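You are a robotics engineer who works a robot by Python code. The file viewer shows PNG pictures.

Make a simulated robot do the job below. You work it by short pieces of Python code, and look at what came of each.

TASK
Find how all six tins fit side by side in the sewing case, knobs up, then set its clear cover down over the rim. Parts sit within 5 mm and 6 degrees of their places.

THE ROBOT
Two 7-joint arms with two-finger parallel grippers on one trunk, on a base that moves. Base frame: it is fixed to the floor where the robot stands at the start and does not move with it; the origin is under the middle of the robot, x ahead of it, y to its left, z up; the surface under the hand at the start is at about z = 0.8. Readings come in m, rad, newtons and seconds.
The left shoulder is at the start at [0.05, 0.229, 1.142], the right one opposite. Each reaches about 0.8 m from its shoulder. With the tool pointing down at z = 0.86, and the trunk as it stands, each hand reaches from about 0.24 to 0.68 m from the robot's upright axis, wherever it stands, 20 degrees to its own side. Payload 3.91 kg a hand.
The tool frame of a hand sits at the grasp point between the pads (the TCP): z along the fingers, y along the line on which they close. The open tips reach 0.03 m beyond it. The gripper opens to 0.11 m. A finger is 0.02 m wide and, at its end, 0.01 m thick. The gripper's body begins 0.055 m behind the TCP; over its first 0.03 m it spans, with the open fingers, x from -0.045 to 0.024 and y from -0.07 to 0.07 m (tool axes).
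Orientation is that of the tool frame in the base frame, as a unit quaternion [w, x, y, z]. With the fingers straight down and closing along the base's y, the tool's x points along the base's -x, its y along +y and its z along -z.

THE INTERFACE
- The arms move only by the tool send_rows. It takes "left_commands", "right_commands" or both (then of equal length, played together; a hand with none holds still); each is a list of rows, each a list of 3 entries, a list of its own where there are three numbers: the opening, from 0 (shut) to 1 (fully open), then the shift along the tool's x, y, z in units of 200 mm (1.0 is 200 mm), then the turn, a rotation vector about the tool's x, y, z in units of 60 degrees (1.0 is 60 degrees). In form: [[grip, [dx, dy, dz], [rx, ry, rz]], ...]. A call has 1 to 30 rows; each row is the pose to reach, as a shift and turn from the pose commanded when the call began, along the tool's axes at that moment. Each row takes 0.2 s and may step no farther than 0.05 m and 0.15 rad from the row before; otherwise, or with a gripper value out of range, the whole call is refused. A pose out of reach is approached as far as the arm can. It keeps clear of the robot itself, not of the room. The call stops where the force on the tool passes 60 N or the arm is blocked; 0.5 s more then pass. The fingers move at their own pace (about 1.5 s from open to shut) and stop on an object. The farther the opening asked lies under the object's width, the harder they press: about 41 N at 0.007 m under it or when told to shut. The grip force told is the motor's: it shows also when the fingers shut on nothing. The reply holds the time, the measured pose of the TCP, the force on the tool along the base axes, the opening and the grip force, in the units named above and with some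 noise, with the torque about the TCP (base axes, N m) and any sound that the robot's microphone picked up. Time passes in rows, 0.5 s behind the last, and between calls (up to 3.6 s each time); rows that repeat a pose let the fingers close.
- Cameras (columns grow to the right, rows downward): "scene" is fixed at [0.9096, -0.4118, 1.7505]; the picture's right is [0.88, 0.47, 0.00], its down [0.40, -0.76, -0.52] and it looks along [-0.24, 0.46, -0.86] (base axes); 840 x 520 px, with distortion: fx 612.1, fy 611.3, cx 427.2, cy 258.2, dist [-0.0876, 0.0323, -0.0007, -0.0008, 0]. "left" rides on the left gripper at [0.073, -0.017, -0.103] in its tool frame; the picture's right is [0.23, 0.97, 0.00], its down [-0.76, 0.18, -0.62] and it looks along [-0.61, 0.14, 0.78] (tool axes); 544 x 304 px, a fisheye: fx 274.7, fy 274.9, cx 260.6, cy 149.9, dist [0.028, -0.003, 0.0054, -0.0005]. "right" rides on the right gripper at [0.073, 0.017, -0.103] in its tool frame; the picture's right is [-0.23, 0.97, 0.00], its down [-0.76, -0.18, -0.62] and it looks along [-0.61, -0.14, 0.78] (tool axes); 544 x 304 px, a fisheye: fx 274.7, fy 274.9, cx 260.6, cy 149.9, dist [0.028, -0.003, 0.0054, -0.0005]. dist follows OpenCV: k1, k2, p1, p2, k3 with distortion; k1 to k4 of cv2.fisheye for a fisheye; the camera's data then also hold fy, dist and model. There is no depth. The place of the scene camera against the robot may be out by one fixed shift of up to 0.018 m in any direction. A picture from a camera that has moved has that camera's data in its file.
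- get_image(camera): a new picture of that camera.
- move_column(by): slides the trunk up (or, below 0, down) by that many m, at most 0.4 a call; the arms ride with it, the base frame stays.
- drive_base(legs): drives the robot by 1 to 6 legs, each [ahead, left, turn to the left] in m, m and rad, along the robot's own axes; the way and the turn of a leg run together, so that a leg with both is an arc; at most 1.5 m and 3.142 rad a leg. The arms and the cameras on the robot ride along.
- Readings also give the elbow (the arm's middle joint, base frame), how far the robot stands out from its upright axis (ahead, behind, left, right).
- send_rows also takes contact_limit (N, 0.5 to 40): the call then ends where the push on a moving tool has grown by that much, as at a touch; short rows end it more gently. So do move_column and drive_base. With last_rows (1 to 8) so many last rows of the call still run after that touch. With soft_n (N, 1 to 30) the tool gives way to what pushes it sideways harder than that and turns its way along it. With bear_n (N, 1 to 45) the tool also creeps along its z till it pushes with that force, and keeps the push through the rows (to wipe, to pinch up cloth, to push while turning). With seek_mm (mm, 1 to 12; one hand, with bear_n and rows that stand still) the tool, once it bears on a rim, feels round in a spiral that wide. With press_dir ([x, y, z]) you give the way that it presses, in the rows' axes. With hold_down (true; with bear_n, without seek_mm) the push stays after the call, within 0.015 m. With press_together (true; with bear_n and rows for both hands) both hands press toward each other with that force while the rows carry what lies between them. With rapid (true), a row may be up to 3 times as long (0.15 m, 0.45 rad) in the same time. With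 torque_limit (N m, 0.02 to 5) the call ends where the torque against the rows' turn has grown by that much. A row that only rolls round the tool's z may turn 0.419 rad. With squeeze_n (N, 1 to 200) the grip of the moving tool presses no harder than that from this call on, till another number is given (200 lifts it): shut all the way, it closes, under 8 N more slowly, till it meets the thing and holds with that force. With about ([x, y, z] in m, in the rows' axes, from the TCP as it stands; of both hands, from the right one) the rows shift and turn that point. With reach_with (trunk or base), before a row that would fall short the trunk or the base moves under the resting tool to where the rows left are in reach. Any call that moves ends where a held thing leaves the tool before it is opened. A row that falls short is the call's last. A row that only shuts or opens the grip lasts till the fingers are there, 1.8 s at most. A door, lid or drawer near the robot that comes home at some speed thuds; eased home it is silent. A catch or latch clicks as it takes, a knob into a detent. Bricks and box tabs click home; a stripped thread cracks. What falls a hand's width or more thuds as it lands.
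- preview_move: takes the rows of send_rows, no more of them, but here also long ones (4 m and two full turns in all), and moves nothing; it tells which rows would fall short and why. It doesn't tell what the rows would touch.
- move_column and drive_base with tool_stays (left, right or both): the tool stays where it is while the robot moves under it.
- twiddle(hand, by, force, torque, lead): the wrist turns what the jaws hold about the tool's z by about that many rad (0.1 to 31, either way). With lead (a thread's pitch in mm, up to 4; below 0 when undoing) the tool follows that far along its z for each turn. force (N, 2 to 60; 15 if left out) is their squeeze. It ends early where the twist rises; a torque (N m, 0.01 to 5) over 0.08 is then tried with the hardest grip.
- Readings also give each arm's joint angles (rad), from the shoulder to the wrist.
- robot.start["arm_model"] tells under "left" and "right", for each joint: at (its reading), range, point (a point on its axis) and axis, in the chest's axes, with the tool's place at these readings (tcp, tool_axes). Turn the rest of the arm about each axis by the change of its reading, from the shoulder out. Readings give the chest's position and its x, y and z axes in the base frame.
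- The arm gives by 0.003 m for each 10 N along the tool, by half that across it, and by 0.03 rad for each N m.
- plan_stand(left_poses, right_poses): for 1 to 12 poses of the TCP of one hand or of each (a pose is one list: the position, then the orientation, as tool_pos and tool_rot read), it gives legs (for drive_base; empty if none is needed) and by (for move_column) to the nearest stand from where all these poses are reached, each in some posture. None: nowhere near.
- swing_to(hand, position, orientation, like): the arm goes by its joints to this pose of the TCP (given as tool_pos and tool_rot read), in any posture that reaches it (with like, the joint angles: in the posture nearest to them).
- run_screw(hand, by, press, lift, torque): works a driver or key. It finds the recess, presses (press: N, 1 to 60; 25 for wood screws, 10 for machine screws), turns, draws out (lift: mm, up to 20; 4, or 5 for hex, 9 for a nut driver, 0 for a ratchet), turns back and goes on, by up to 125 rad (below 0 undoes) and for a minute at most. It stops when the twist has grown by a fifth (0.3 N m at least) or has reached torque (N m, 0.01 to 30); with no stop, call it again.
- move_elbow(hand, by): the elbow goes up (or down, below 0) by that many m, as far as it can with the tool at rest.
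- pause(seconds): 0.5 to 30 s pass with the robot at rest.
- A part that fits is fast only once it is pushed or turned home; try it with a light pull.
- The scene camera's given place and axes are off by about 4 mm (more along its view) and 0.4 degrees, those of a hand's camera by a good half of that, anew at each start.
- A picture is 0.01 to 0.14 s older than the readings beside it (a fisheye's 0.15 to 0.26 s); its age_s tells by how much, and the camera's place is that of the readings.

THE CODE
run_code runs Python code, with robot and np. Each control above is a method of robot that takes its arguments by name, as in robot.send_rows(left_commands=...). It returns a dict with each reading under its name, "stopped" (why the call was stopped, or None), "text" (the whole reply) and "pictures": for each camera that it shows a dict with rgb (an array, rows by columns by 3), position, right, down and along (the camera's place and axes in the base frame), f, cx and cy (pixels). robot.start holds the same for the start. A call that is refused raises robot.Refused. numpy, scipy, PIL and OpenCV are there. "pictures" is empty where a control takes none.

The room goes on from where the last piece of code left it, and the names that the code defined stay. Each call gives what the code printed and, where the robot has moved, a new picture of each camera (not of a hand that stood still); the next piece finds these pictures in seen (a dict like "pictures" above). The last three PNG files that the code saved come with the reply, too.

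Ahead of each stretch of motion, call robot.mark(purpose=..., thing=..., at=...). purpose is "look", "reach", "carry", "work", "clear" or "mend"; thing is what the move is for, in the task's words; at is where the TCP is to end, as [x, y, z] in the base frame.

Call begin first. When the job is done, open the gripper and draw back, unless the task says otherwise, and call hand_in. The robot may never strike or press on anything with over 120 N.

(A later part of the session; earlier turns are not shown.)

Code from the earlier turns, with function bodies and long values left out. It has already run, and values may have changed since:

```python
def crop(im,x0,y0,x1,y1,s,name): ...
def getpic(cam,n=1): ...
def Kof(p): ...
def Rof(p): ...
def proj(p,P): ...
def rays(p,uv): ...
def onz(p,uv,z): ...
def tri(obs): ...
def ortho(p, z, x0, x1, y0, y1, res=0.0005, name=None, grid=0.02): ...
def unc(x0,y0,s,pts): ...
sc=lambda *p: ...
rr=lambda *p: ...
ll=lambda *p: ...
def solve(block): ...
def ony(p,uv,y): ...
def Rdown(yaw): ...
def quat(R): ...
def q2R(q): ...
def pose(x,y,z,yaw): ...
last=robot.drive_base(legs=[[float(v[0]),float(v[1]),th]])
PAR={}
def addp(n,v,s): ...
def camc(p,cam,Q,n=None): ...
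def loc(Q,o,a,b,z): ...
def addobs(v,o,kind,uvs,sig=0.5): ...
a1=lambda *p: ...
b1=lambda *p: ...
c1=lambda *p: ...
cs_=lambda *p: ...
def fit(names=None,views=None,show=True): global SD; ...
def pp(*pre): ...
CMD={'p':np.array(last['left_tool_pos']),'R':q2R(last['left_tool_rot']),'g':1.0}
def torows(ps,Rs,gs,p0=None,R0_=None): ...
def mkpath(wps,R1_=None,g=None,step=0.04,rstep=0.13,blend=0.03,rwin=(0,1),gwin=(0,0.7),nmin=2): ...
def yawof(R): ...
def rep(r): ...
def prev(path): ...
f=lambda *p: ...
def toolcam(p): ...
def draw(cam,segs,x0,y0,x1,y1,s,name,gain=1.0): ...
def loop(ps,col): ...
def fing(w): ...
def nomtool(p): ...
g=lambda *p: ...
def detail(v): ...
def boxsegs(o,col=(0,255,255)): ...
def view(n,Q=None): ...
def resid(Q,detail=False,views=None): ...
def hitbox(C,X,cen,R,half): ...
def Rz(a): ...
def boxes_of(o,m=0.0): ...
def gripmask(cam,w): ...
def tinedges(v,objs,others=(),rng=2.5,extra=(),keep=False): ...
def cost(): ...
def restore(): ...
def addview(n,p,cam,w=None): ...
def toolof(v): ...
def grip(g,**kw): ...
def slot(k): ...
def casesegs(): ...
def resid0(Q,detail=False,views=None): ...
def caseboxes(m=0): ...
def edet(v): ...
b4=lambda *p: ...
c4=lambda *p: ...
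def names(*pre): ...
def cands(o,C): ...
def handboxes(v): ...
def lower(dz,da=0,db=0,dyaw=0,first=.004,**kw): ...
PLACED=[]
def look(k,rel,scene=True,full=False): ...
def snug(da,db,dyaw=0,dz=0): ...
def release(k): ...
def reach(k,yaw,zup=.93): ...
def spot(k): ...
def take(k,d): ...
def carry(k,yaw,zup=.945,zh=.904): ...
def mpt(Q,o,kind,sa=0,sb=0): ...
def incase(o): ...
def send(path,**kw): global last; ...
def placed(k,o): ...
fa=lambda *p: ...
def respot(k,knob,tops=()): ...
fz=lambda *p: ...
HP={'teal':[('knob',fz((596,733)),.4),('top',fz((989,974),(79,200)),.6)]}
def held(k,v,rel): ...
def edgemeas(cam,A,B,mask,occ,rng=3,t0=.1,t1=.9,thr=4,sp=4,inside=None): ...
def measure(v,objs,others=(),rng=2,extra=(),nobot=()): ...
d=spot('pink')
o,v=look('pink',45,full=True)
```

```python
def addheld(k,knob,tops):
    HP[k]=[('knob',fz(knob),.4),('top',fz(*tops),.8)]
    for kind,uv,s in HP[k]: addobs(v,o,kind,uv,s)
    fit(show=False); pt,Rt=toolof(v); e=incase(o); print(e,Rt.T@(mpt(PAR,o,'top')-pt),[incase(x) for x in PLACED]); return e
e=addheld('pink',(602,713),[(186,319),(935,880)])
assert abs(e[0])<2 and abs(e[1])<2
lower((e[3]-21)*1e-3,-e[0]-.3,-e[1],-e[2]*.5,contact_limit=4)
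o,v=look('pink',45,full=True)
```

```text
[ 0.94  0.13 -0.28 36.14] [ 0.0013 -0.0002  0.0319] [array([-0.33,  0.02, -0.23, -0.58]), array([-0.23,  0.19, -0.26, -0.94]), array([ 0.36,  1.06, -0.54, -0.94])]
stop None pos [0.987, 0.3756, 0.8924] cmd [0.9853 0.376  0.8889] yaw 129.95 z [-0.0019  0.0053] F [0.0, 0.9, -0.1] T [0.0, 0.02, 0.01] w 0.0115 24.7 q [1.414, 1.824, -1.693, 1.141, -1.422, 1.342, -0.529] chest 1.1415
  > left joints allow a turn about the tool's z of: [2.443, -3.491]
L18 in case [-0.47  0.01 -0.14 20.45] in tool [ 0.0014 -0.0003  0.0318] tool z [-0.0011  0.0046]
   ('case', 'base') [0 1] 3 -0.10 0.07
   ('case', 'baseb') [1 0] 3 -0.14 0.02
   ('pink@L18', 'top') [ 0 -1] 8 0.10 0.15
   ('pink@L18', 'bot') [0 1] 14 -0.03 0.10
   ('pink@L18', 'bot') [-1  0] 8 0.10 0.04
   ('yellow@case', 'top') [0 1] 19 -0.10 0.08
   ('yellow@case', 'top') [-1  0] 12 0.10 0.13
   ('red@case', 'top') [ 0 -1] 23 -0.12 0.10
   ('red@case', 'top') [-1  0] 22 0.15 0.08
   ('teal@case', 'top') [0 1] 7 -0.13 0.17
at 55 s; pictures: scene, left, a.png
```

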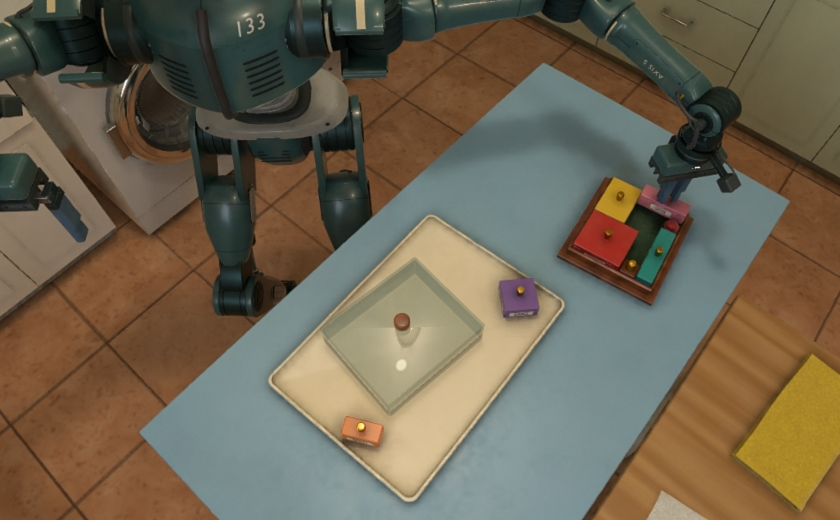

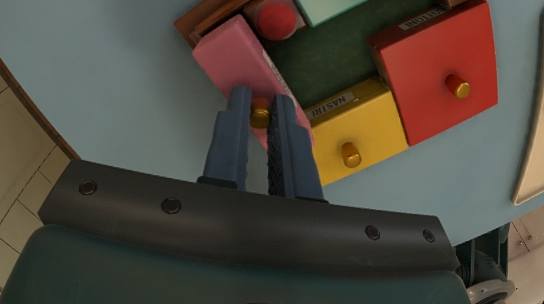

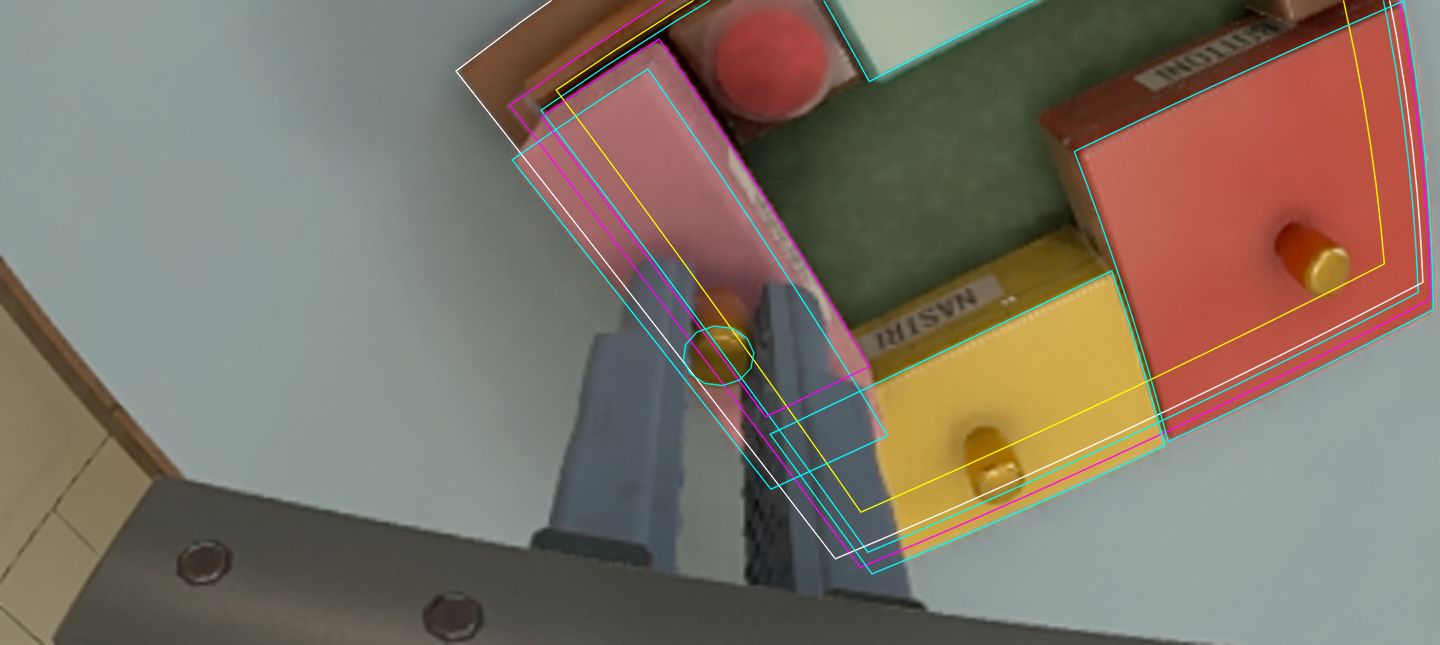

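```python
lower(.024,0,0,0,contact_limit=4)
o,v=look('pink',45,full=True)
```

```text
stop stopped in row 5 (left hand): the force on the tool changed by as much as was asked; the commanded pose now lies on the row's line, as far along as the tool got pos [0.9864, 0.3753, 0.8717] cmd [0.9853 0.376  0.8682] yaw 129.95 z [-0.001   0.0027] F [0.5, -0.5, 0.4] T [-0.03, -0.02, 0.0] w 0.0115 24.9 q [1.395, 1.803, -1.754, 1.124, -1.379, 1.271, -0.539] chest 1.1415
  > left joints allow a turn about the tool's z of: [2.443, -3.491]
  > stopped in row 5 (left hand): the force on the tool changed by as much as was asked; the commanded pose now lies on the row's line, as far along as the tool got
L19 in case [-0.6  -0.64 -0.27  0.42] in tool [ 0.0017 -0.0001  0.0304] tool z [0.0056 0.0031]
   ('case', 'in') [1 0] 6 0.64 0.10
   ('case', 'base') [1 0] 4 -0.48 0.09
   ('case', 'base') [0 1] 12 0.08 0.09
   ('pink@L19', 'top') [ 0 -1] 12 0.02 0.12
   ('pink@L19', 'bot') [0 1] 12 -0.02 0.05
   ('yellow@case', 'top') [0 1] 11 -0.08 0.08
   ('yellow@case', 'top') [-1  0] 13 0.05 0.13
   ('red@case', 'top') [ 0 -1] 24 -0.04 0.14
   ('red@case', 'top') [-1  0] 23 0.12 0.07
   ('teal@case', 'top') [0 1] 10 0.11 0.13
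at 56 s; pictures: scene, left, a.png
```

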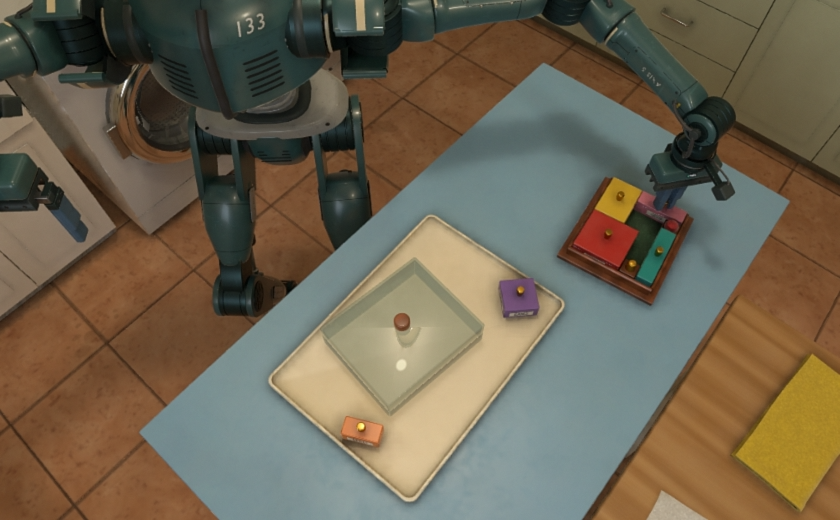

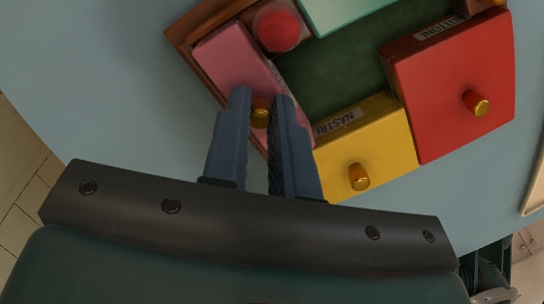

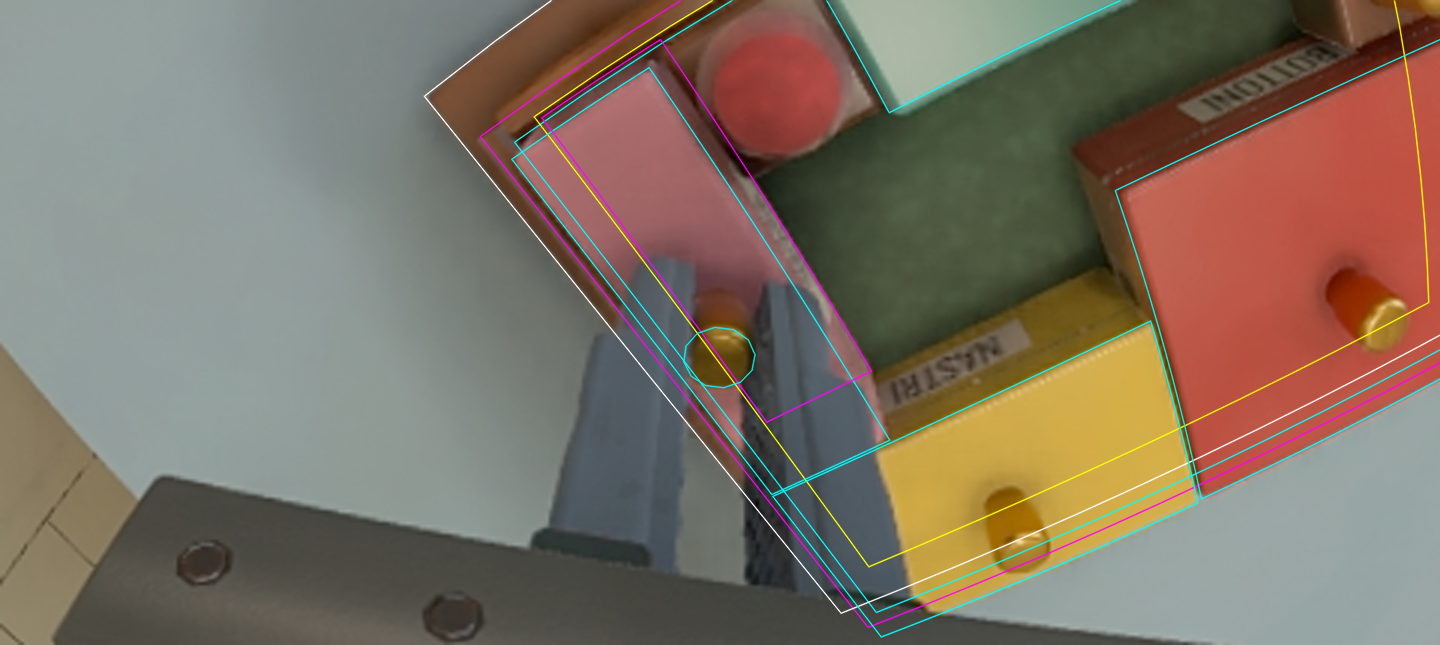

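```python
release('pink'); placed('pink',o)
CMD['p']=np.array(last['left_tool_pos'])
reach('purple',np.degrees(PAR['purple_a'])+45)
d=spot('purple')
```

```text
stop None pos [0.9864, 0.3753, 0.8717] cmd [0.9853 0.376  0.8682] yaw 129.84 z [-0.001   0.0027] F [-0.5, 0.2, -0.4] T [0.01, 0.0, -0.01] w 0.0286 0.0 q [1.395, 1.803, -1.754, 1.124, -1.379, 1.271, -0.539] chest 1.1415
  > left joints allow a turn about the tool's z of: [2.443, -3.491]
14 every row is in reach
stop None pos [0.8233, 0.0892, 0.8915] cmd [0.8241 0.0885 0.893 ] yaw 78.55 z [0.0006 0.0056] F [-0.7, -0.4, 0.5] T [0.02, 0.0, -0.06] w 0.0316 0.2 q [1.311, 1.517, -1.492, 1.868, -1.641, 1.407, -0.368] chest 1.142
  > left joints allow a turn about the tool's z of: [2.618, -3.316]
L20/edge 0.20 0.4; tips/pt 0.25 0.6;
L20 move [ 0.0008 -0.0016 -0.0262] tin in tool [ 0.0017 -0.0013  0.059 ] rel yaw -45.15255803905427
   ('purple', 'top') [1 0] 9 0.01 0.21
   ('purple', 'top') [0 1] 6 -0.00 0.18
at 60 s; pictures: scene, left, a.png
```

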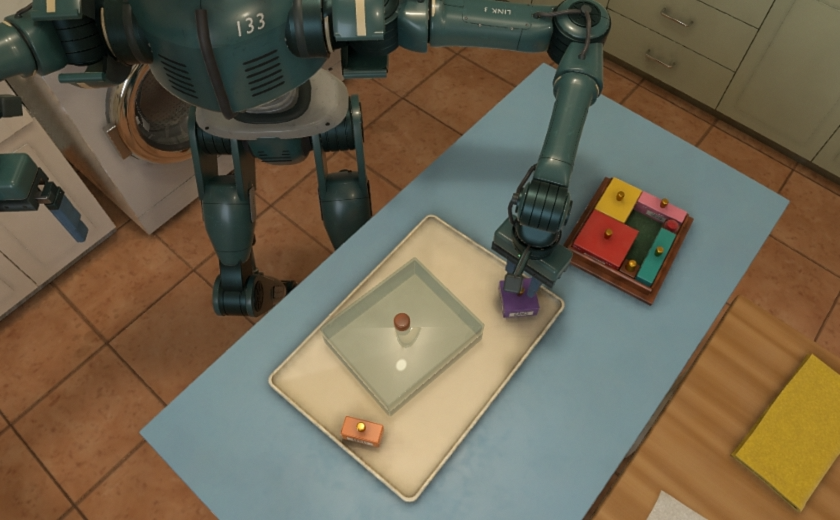

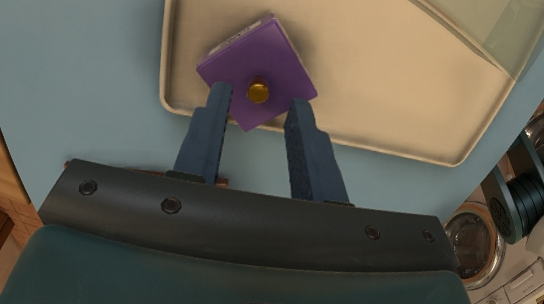

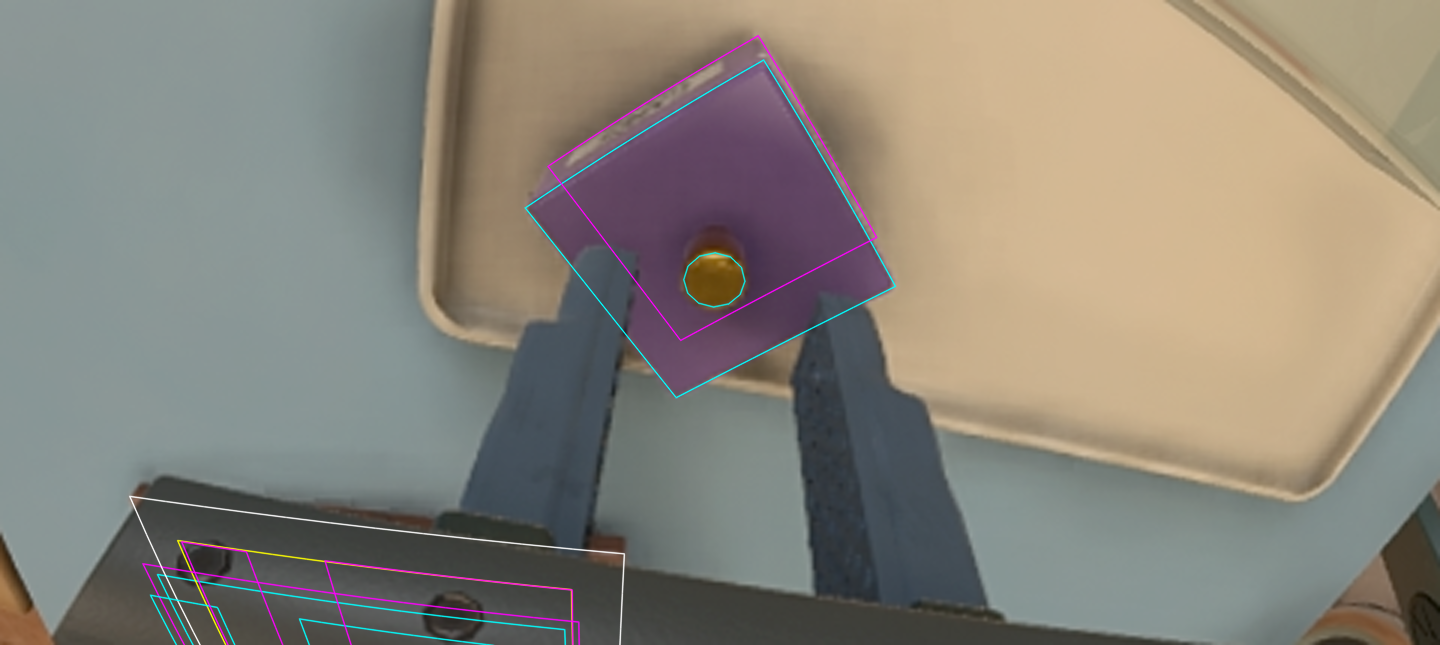

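```python
CMD['p']=np.array(last['left_tool_pos'])
take('purple',d)
CMD['p']=np.array(last['left_tool_pos'])
carry('purple',yawof(CMD['R'])+np.degrees(PAR['case_a']-PAR['purple_a']),zup=.95,zh=.905)
o,v=look('purple',-45,full=True)
draw(view(v),[],160,0,340,185,6,'b.png',1.8)
```

```text
stop None pos [0.8238, 0.0879, 0.8648] cmd [0.8241 0.0876 0.8653] yaw 78.55 z [0.0006 0.0056] F [-0.8, 0.7, 0.3] T [0.02, 0.01, 0.0] w 0.0316 0.0 q [1.262, 1.494, -1.52, 1.843, -1.667, 1.335, -0.365] chest 1.142
  > left joints allow a turn about the tool's z of: [2.618, -3.316]
stop None pos [0.8238, 0.0878, 0.8648] cmd [0.8241 0.0876 0.8653] yaw 78.55 z [0.0006 0.0056] F [0.7, 0.8, 0.2] T [0.04, 0.03, -0.01] w 0.0119 24.2 q [1.262, 1.494, -1.52, 1.843, -1.667, 1.333, -0.365] chest 1.142
  > left joints allow a turn about the tool's z of: [2.618, -3.316]
13 every row is in reach
stop None pos [0.9701, 0.3316, 0.9057] cmd [0.9681 0.3325 0.905 ] yaw 40.13 z [0.0038 0.0014] F [0.3, 1.2, -0.1] T [0.02, 0.04, 0.0] w 0.0119 24.7 q [1.393, 1.84, -1.609, 1.312, -1.473, 1.377, -1.929] chest 1.1404
  > left joints allow a turn about the tool's z of: [1.047, -4.887]
L21 in case [ 0.42  0.2  -0.01 36.17] in tool [0.0007 0.0001 0.0321] tool z [0.0033 0.0048]
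   ('case', 'base') [1 0] 13 0.28 0.12
   ('case', 'base') [-1  0] 10 0.15 0.06
   ('purple@L21', 'top') [1 0] 5 0.28 0.16
   ('purple@L21', 'top') [0 1] 5 -0.68 0.13
   ('purple@L21', 'bot') [ 0 -1] 18 -0.21 0.21
   ('purple@L21', 'bot') [-1  0] 18 0.14 0.25
   ('yellow@case', 'top') [ 0 -1] 24 -0.08 0.15
   ('yellow@case', 'top') [1 0] 16 0.05 0.15
   ('yellow@case', 'top') [0 1] 21 -0.14 0.07
   ('red@case', 'top') [1 0] 9 -0.06 0.11
   ('red@case', 'top') [0 1] 6 0.09 0.24
   ('teal@case', 'top') [ 0 -1] 19 -0.16 0.36
   ('pink@case', 'top') [ 0 -1] 6 0.02 0.13
at 66 s; pictures: scene, left, a.png, b.png
```

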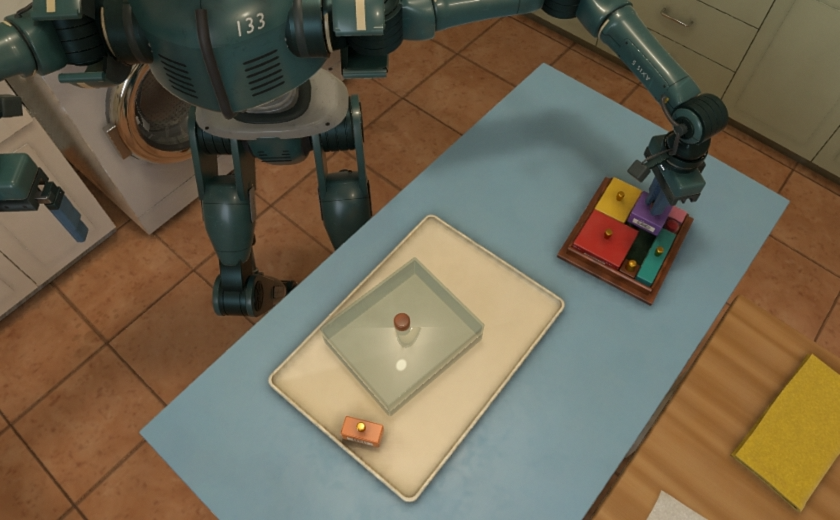

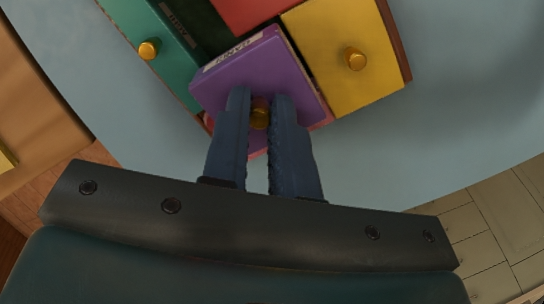

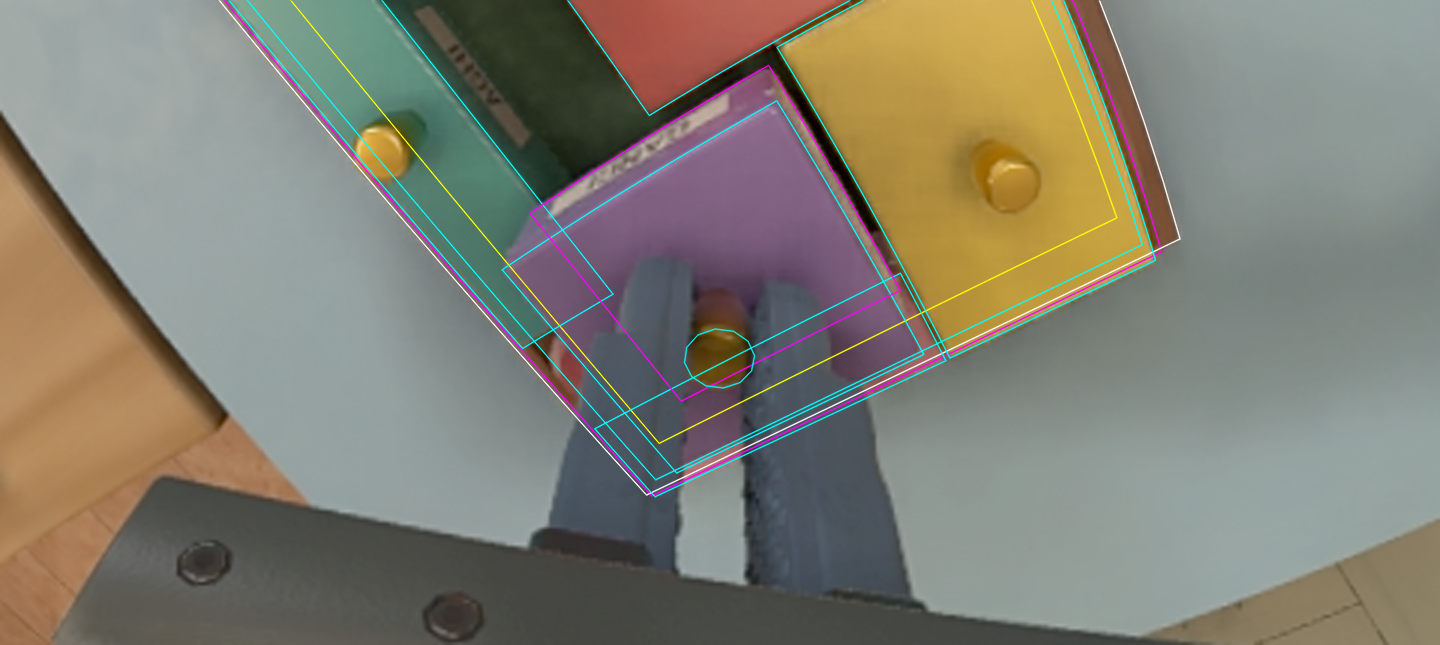

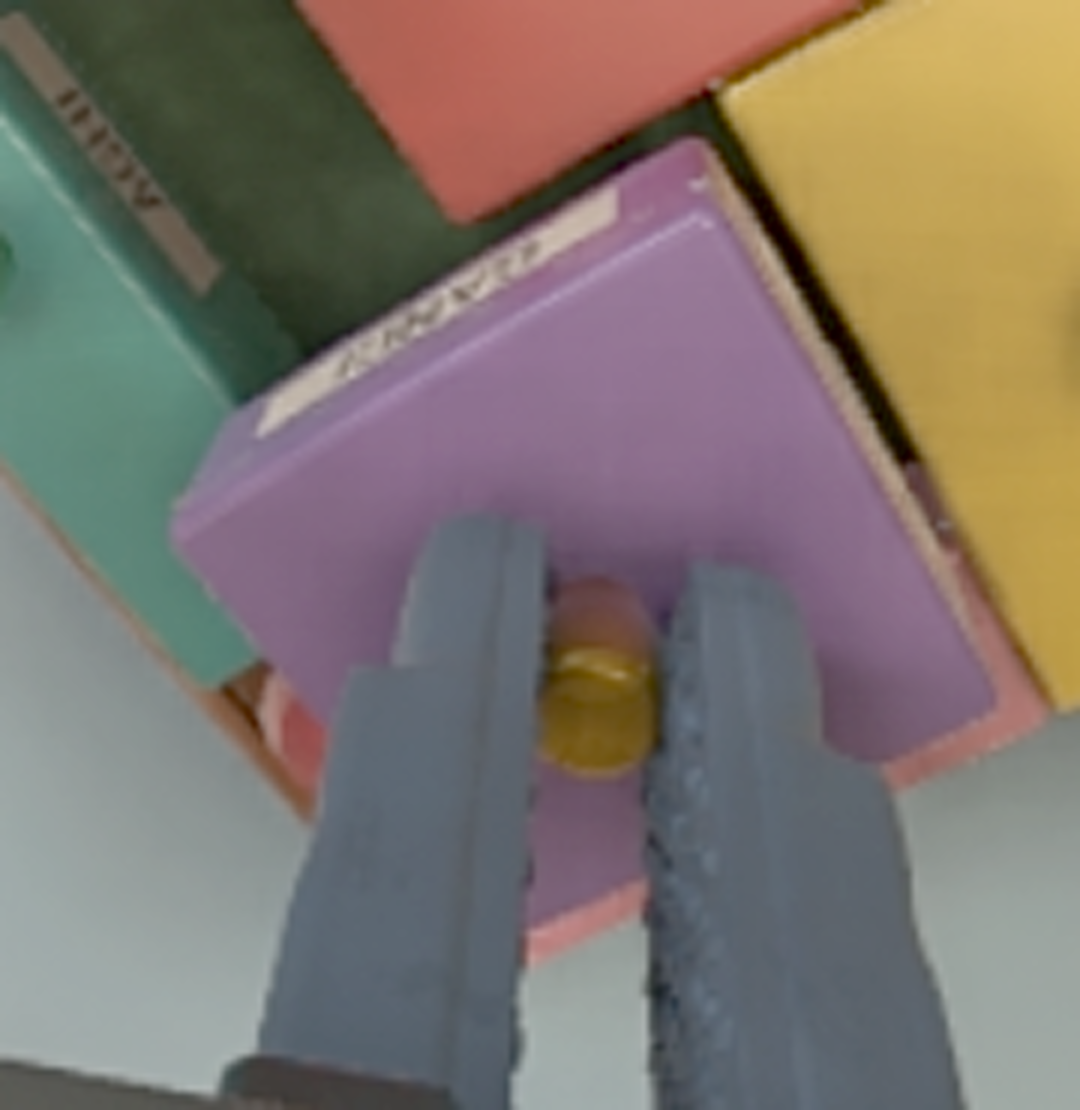

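```python
e=addheld('purple',(598,716),[(164,537),(1005,712)])
assert abs(e[0])<1.5 and abs(e[1])<1.5
lower((e[3]+3.5)*1e-3,-e[0]-.2,-e[1],0,contact_limit=4)
o,v=look('purple',-45,full=True)
```

```text
[ 0.43  0.2  -0.07 36.19] [0.0008 0.     0.0321] [array([-0.37,  0.2 , -0.28, -0.54]), array([-0.45,  0.61, -0.28, -0.97]), array([-0.02,  1.91, -0.15, -1.84]), array([-0.75, -0.12, -0.46, -0.51])]
stop stopped in row 9 (left hand): the force on the tool changed by as much as was asked; the commanded pose now lies on the row's line, as far along as the tool got pos [0.9688, 0.3319, 0.8709] cmd [0.9675 0.3324 0.8702] yaw 40.24 z [0.0038 0.0014] F [0.3, 0.6, -0.2] T [-0.01, -0.04, 0.0] w 0.0119 24.1 q [1.391, 1.812, -1.719, 1.292, -1.44, 1.272, -1.936] chest 1.1396
  > left joints allow a turn about the tool's z of: [1.047, -4.887]
  > stopped in row 9 (left hand): the force on the tool changed by as much as was asked; the commanded pose now lies on the row's line, as far along as the tool got
L22 in case [ 0.64  0.38 -0.19 -0.83] in tool [0.0005 0.     0.0322] tool z [0.0055 0.0014]
   ('case', 'base') [-1  0] 11 0.08 0.07
   ('purple@L22', 'top') [1 0] 5 0.06 0.18
   ('purple@L22', 'top') [0 1] 5 -0.15 0.22
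   ('purple@L22', 'bot') [ 0 -1] 6 -0.06 0.19
   ('yellow@case', 'top') [ 0 -1] 30 -0.07 0.20
   ('yellow@case', 'top') [1 0] 18 0.04 0.11
   ('yellow@case', 'top') [0 1] 26 -0.06 0.05
   ('red@case', 'top') [1 0] 11 0.03 0.10
   ('red@case', 'top') [0 1] 12 0.01 0.23
   ('teal@case', 'top') [ 0 -1] 16 0.07 0.28
   ('teal@case', 'top') [1 0] 4 0.01 0.16
   ('pink@case', 'top') [ 0 -1] 4 -0.02 0.11
at 68 s; pictures: scene, left, a.png
```

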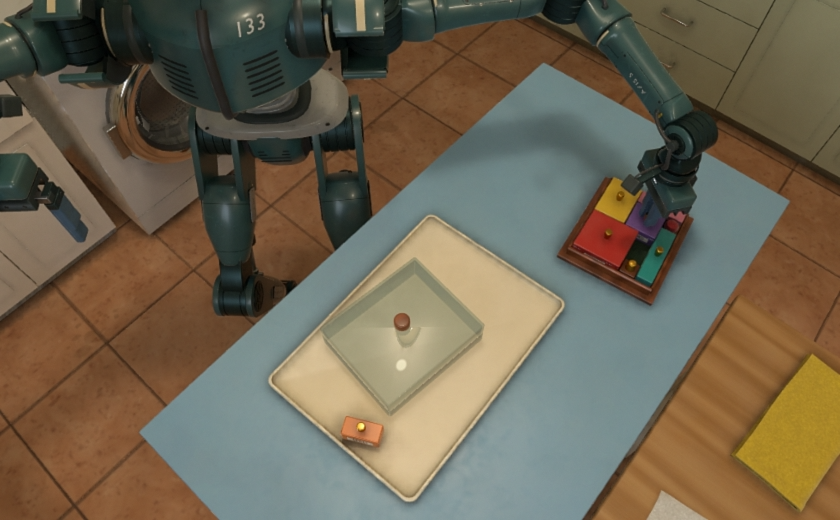

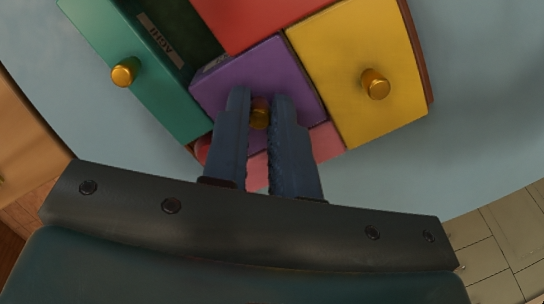

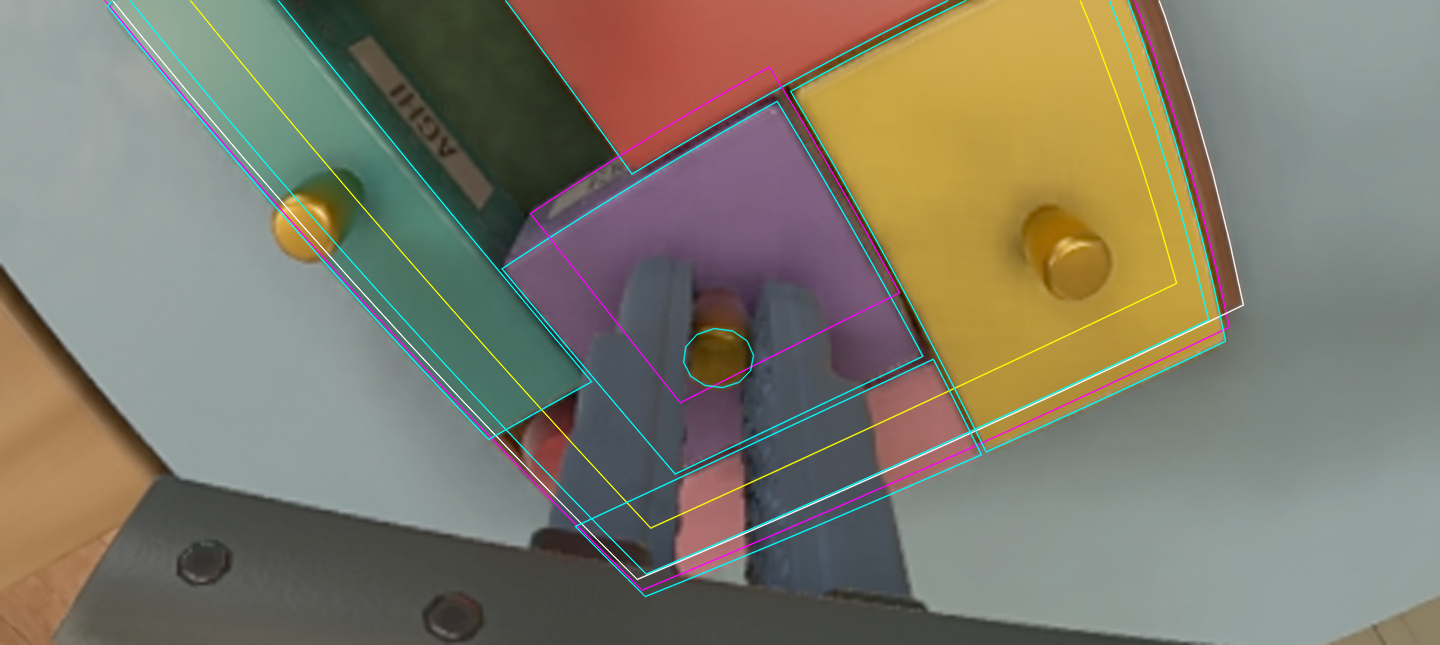

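```python
release('purple'); placed('purple',o)
CMD['p']=np.array(last['left_tool_pos'])
reach('orange',np.degrees(PAR['orange_a'])-45,zup=.935)
d=spot('orange')
Pn=getpic('scene',8); crop(Pn['rgb'],540,160,710,320,6,'b.png')
```

```text
stop None pos [0.9691, 0.3322, 0.8718] cmd [0.9675 0.3324 0.8702] yaw 40.24 z [0.0038 0.0014] F [0.8, 0.5, 0.6] T [0.02, -0.01, -0.02] w 0.0289 0.2 q [1.391, 1.815, -1.719, 1.293, -1.438, 1.271, -1.937] chest 1.1397
  > left joints allow a turn about the tool's z of: [1.047, -4.887]
24 every row is in reach
stop None pos [0.7089, -0.2321, 0.89] cmd [ 0.7096 -0.2315  0.893 ] yaw -30.85 z [0.0025 0.0014] F [1.4, -0.6, 0.1] T [-0.02, -0.02, 0.0] w 0.0319 0.0 q [1.435, 0.466, -1.522, 1.082, -1.672, 1.504, -2.019] chest 1.1403
  > left joints allow a turn about the tool's z of: [0.873, -5.061]
L23/edge 0.11 0.2; tips/pt 0.26 0.6;
L23 move [-0.0009  0.0005 -0.0268] tin in tool [ 0.0013 -0.0002  0.0596] rel yaw 45.109271465428165
   ('orange', 'top') [ 0 -1] 9 -0.01 0.11
   ('orange', 'top') [1 0] 3 -0.02 0.07
at 74 s; pictures: scene, left, a.png, b.png
```

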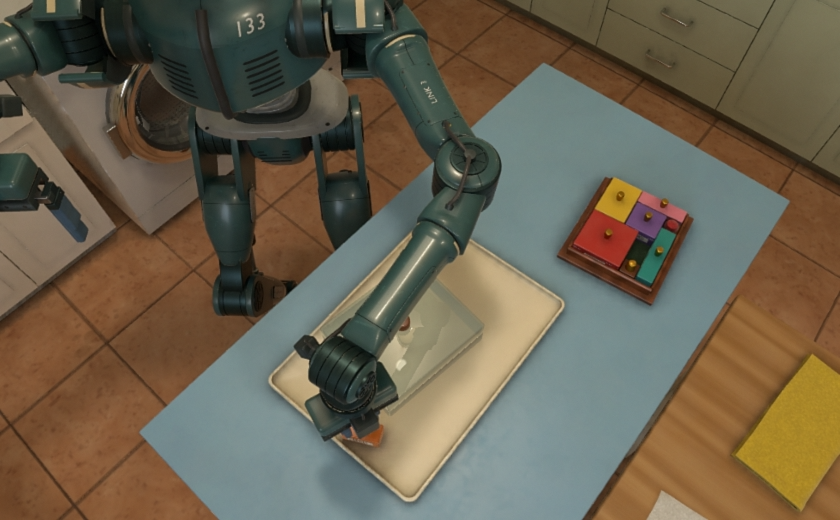

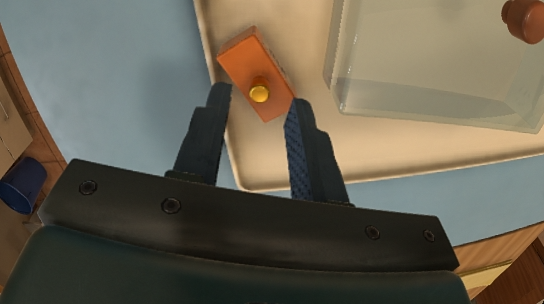

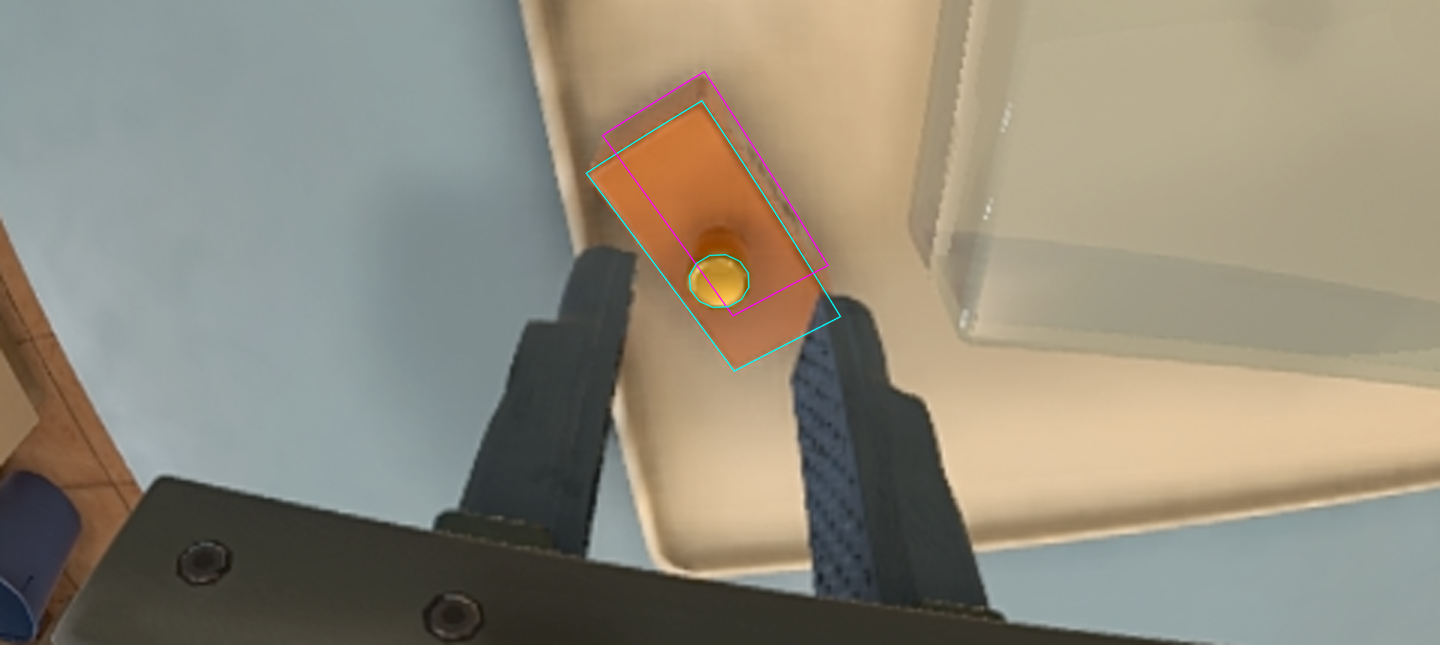

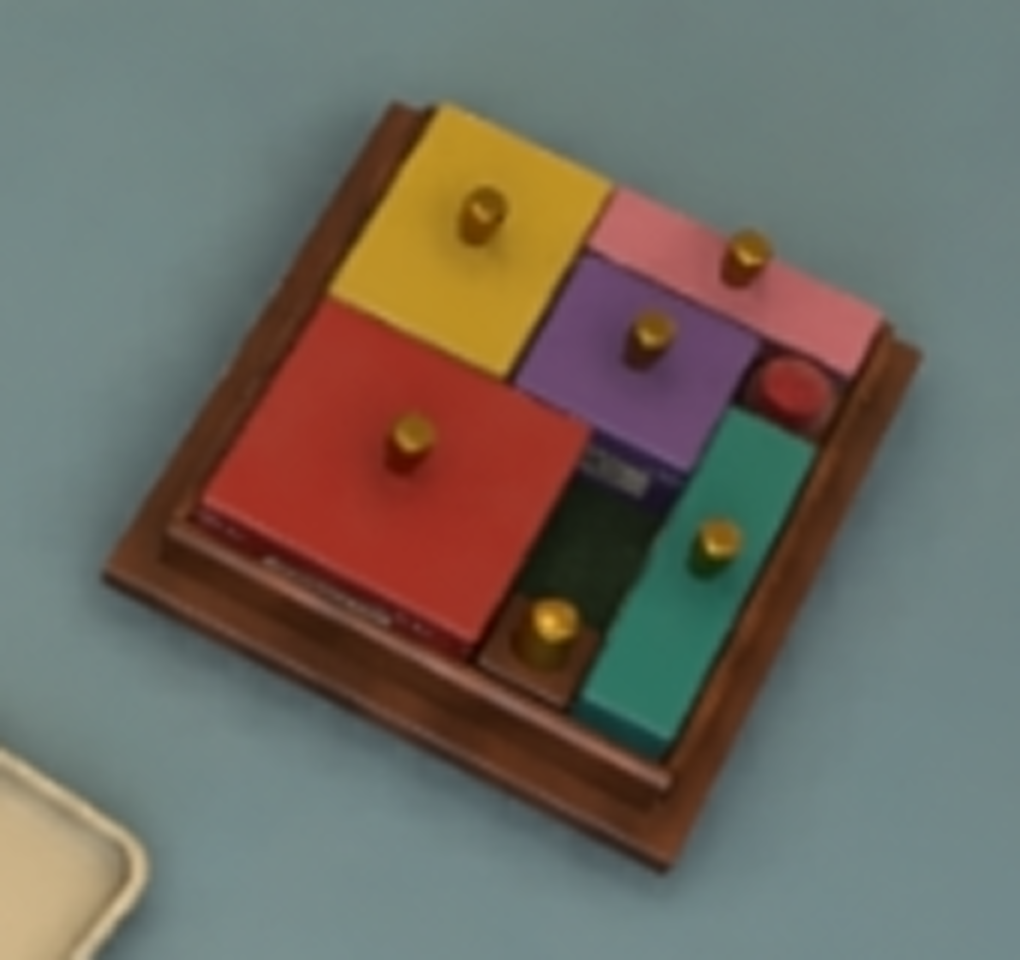

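```python
CMD['p']=np.array(last['left_tool_pos'])
take('orange',d)
CMD['p']=np.array(last['left_tool_pos'])
carry('orange',yawof(CMD['R'])+np.degrees(PAR['case_a']-PAR['orange_a'])+90,zup=.975,zh=.905)
o,v=look('orange',45,full=True)
draw(view(v),[],160,0,340,185,6,'b.png',1.8)
```

```text
stop None pos [0.7076, -0.2295, 0.8636] cmd [ 0.708  -0.2316  0.8632] yaw -30.85 z [0.0044 0.0009] F [-1.4, 0.7, 0.1] T [-0.01, 0.0, 0.0] w 0.0319 0.0 q [1.393, 0.461, -1.534, 1.072, -1.691, 1.457, -2.021] chest 1.1403
  > left joints allow a turn about the tool's z of: [0.873, -5.061]
stop None pos [0.7076, -0.2294, 0.8636] cmd [ 0.708  -0.2316  0.8632] yaw -30.85 z [0.0044 0.0009] F [-1.0, 0.1, -0.3] T [0.03, 0.02, 0.01] w 0.0116 24.4 q [1.393, 0.463, -1.534, 1.073, -1.691, 1.457, -2.021] chest 1.1403
  > left joints allow a turn about the tool's z of: [0.873, -5.061]
24 every row is in reach
stop None pos [0.9783, 0.2698, 0.9074] cmd [0.9781 0.2711 0.905 ] yaw 39.99 z [0.0017 0.007 ] F [0.6, -0.8, -0.5] T [0.04, 0.0, -0.05] w 0.0116 24.7 q [1.395, 1.705, -1.569, 1.293, -1.506, 1.414, -1.815] chest 1.1396
  > left joints allow a turn about the tool's z of: [1.047, -4.712]
L24 in case [ 2.    0.08 -0.12 35.63] in tool [-0.0011 -0.0003  0.031 ] tool z [0.0016 0.0079]
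   ('case', 'in') [ 0 -1] 8 0.19 0.31
   ('case', 'base') [ 0 -1] 5 0.09 0.12
   ('case', 'base') [1 0] 13 -0.01 0.10
   ('case', 'base') [-1  0] 18 0.07 0.09
   ('case', 'floor') [ 0 -1] 6 -0.50 0.13
   ('orange@L24', 'top') [ 0 -1] 7 0.03 0.06
   ('orange@L24', 'bot') [0 1] 13 -0.04 0.15
   ('orange@L24', 'bot') [-1  0] 7 -0.04 0.06
   ('yellow@case', 'top') [1 0] 13 0.05 0.09
   ('yellow@case', 'top') [0 1] 20 -0.15 0.07
   ('red@case', 'top') [1 0] 24 -0.12 0.25
   ('red@case', 'top') [0 1] 25 -0.13 0.17
   ('red@case', 'top') [-1  0] 10 0.13 0.07
   ('teal@case', 'top') [ 0 -1] 14 0.13 0.13
   ('pink@case', 'top') [ 0 -1] 9 -0.03 0.13
   ('pink@case', 'top') [1 0] 4 -0.02 0.20
   ('purple@case', 'top') [0 1] 9 -0.04 0.13
   ('purple@case', 'top') [-1  0] 13 -0.00 0.22
at 81 s; pictures: scene, left, a.png, b.png
```

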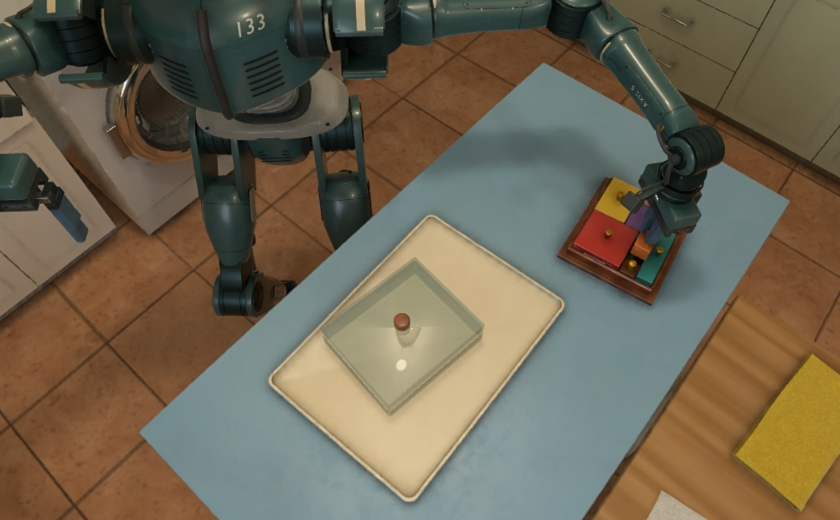

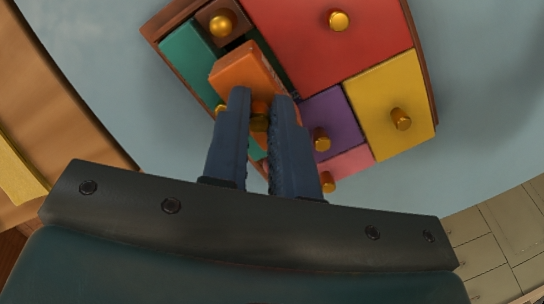

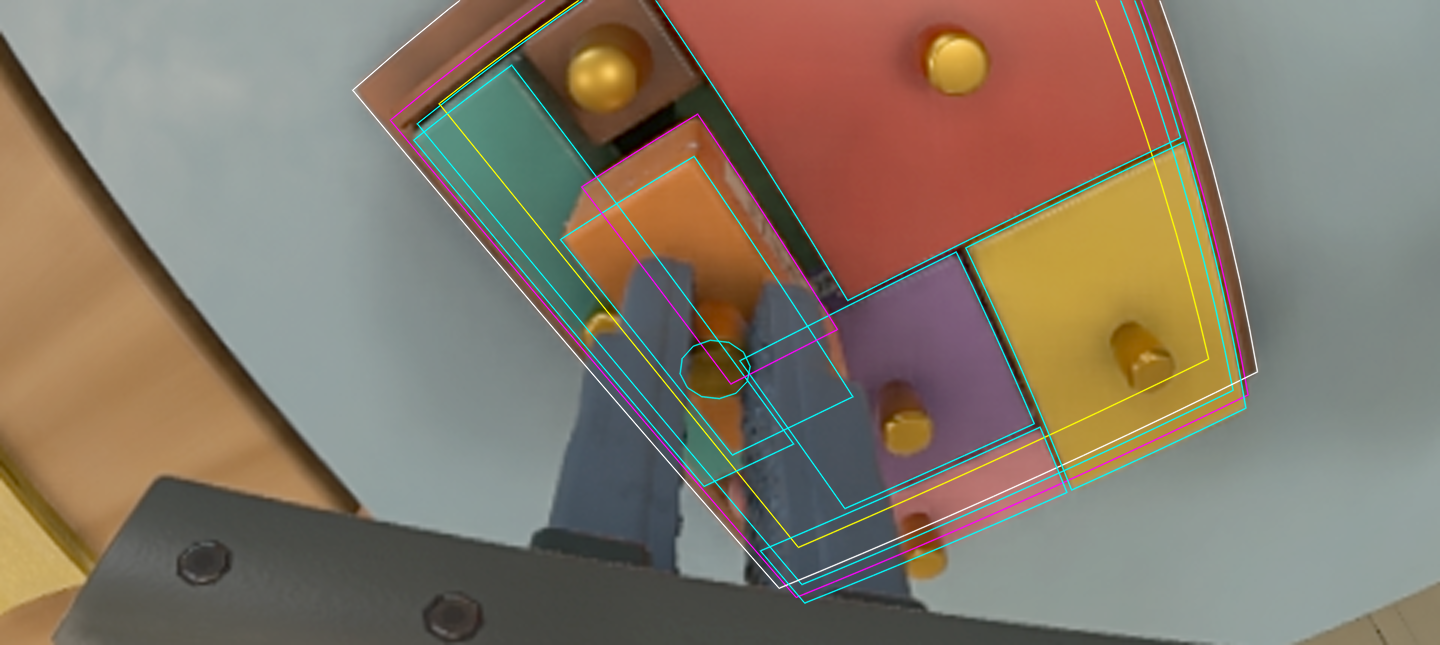

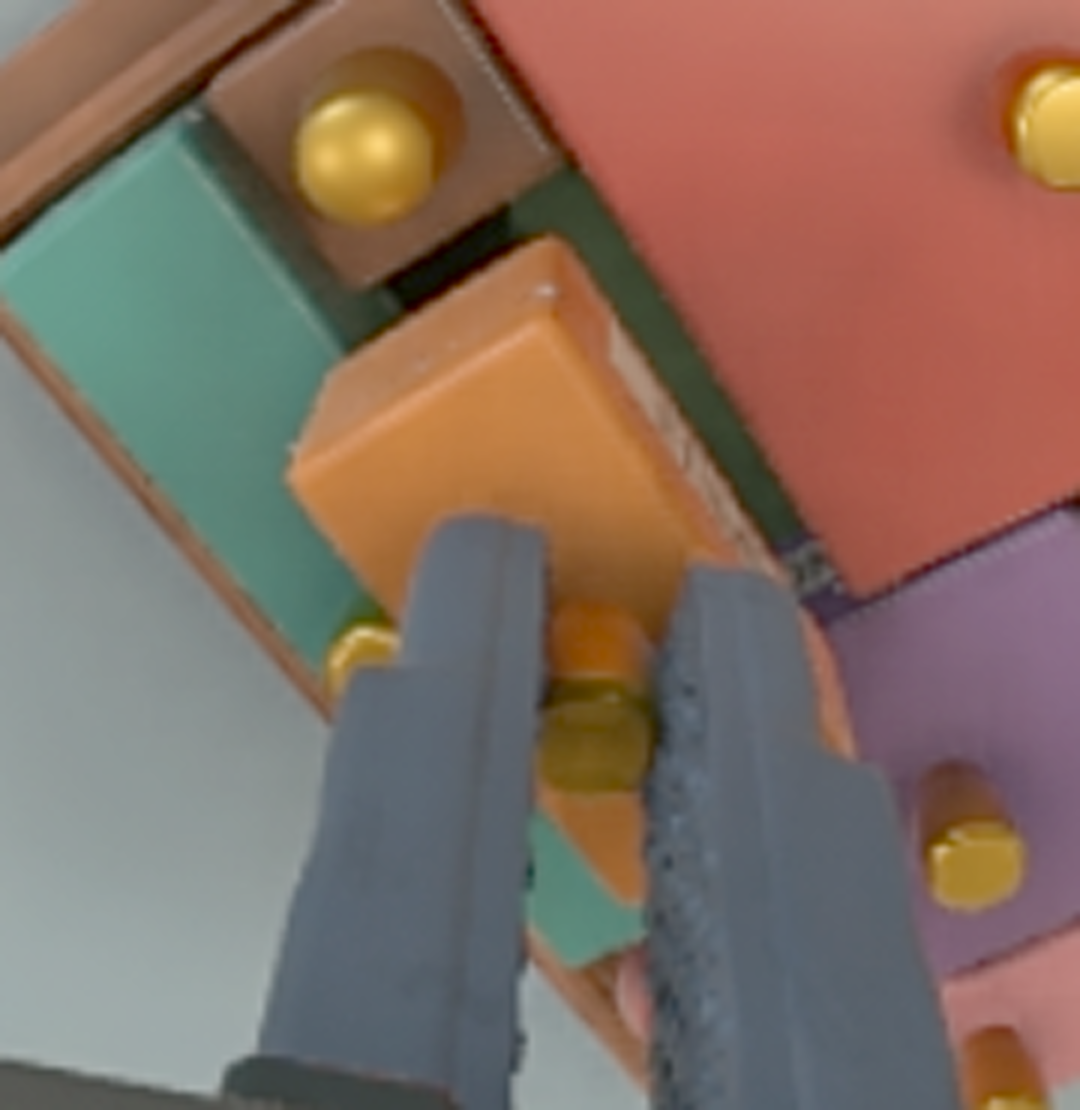

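```python
e=addheld('orange',(594,739),[(281,477),(628,911)])
assert abs(e[0])<2.6 and abs(e[1])<1.5
lower((e[3]+3.5)*1e-3,-e[0]-.4,-e[1]+.4,0,first=.003,contact_limit=4)
o,v=look('orange',45,full=True)
```

```text
[ 1.98  0.02 -0.07 35.85] [-0.0009 -0.0002  0.0307] [array([-0.37,  0.19, -0.26, -0.51]), array([-0.46,  0.56, -0.33, -0.91]), array([ 0.03,  1.73, -0.17, -1.55]), array([-0.4 , -0.14, -0.41, -0.52]), array([ 0.37, -0.23, -0.47, -0.74])]
stop stopped in row 9 (left hand): the force on the tool changed by as much as was asked; the commanded pose now lies on the row's line, as far along as the tool got pos [0.9764, 0.2702, 0.8707] cmd [0.9757 0.2717 0.8683] yaw 39.88 z [-0.0002  0.0063] F [0.6, -0.2, 0.6] T [-0.01, -0.02, 0.0] w 0.0116 24.6 q [1.333, 1.684, -1.639, 1.279, -1.459, 1.29, -1.82] chest 1.1395
  > left joints allow a turn about the tool's z of: [1.047, -4.712]
  > stopped in row 9 (left hand): the force on the tool changed by as much as was asked; the commanded pose now lies on the row's line, as far along as the tool got
L25 in case [-0.74  0.04 -0.15 -0.28] in tool [-0.0007 -0.0001  0.0303] tool z [-0.0007  0.0062]
   ('case', 'in') [ 0 -1] 10 0.10 0.56
   ('case', 'base') [ 0 -1] 7 -0.06 0.11
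   ('case', 'base') [-1  0] 18 0.10 0.08
   ('orange@L25', 'top') [ 0 -1] 7 0.06 0.09
   ('yellow@case', 'top') [1 0] 15 0.03 0.15
   ('yellow@case', 'top') [0 1] 21 -0.18 0.09
   ('red@case', 'top') [1 0] 18 -0.04 0.17
   ('red@case', 'top') [0 1] 27 0.01 0.17
   ('red@case', 'top') [-1  0] 14 -0.01 0.06
   ('teal@case', 'top') [ 0 -1] 14 0.03 0.18
   ('pink@case', 'top') [ 0 -1] 2 0.03 0.06
   ('pink@case', 'top') [1 0] 3 -0.11 0.22
   ('purple@case', 'top') [0 1] 6 -0.00 0.08
   ('purple@case', 'top') [-1  0] 13 0.13 0.18
at 84 s; pictures: scene, left, a.png
```

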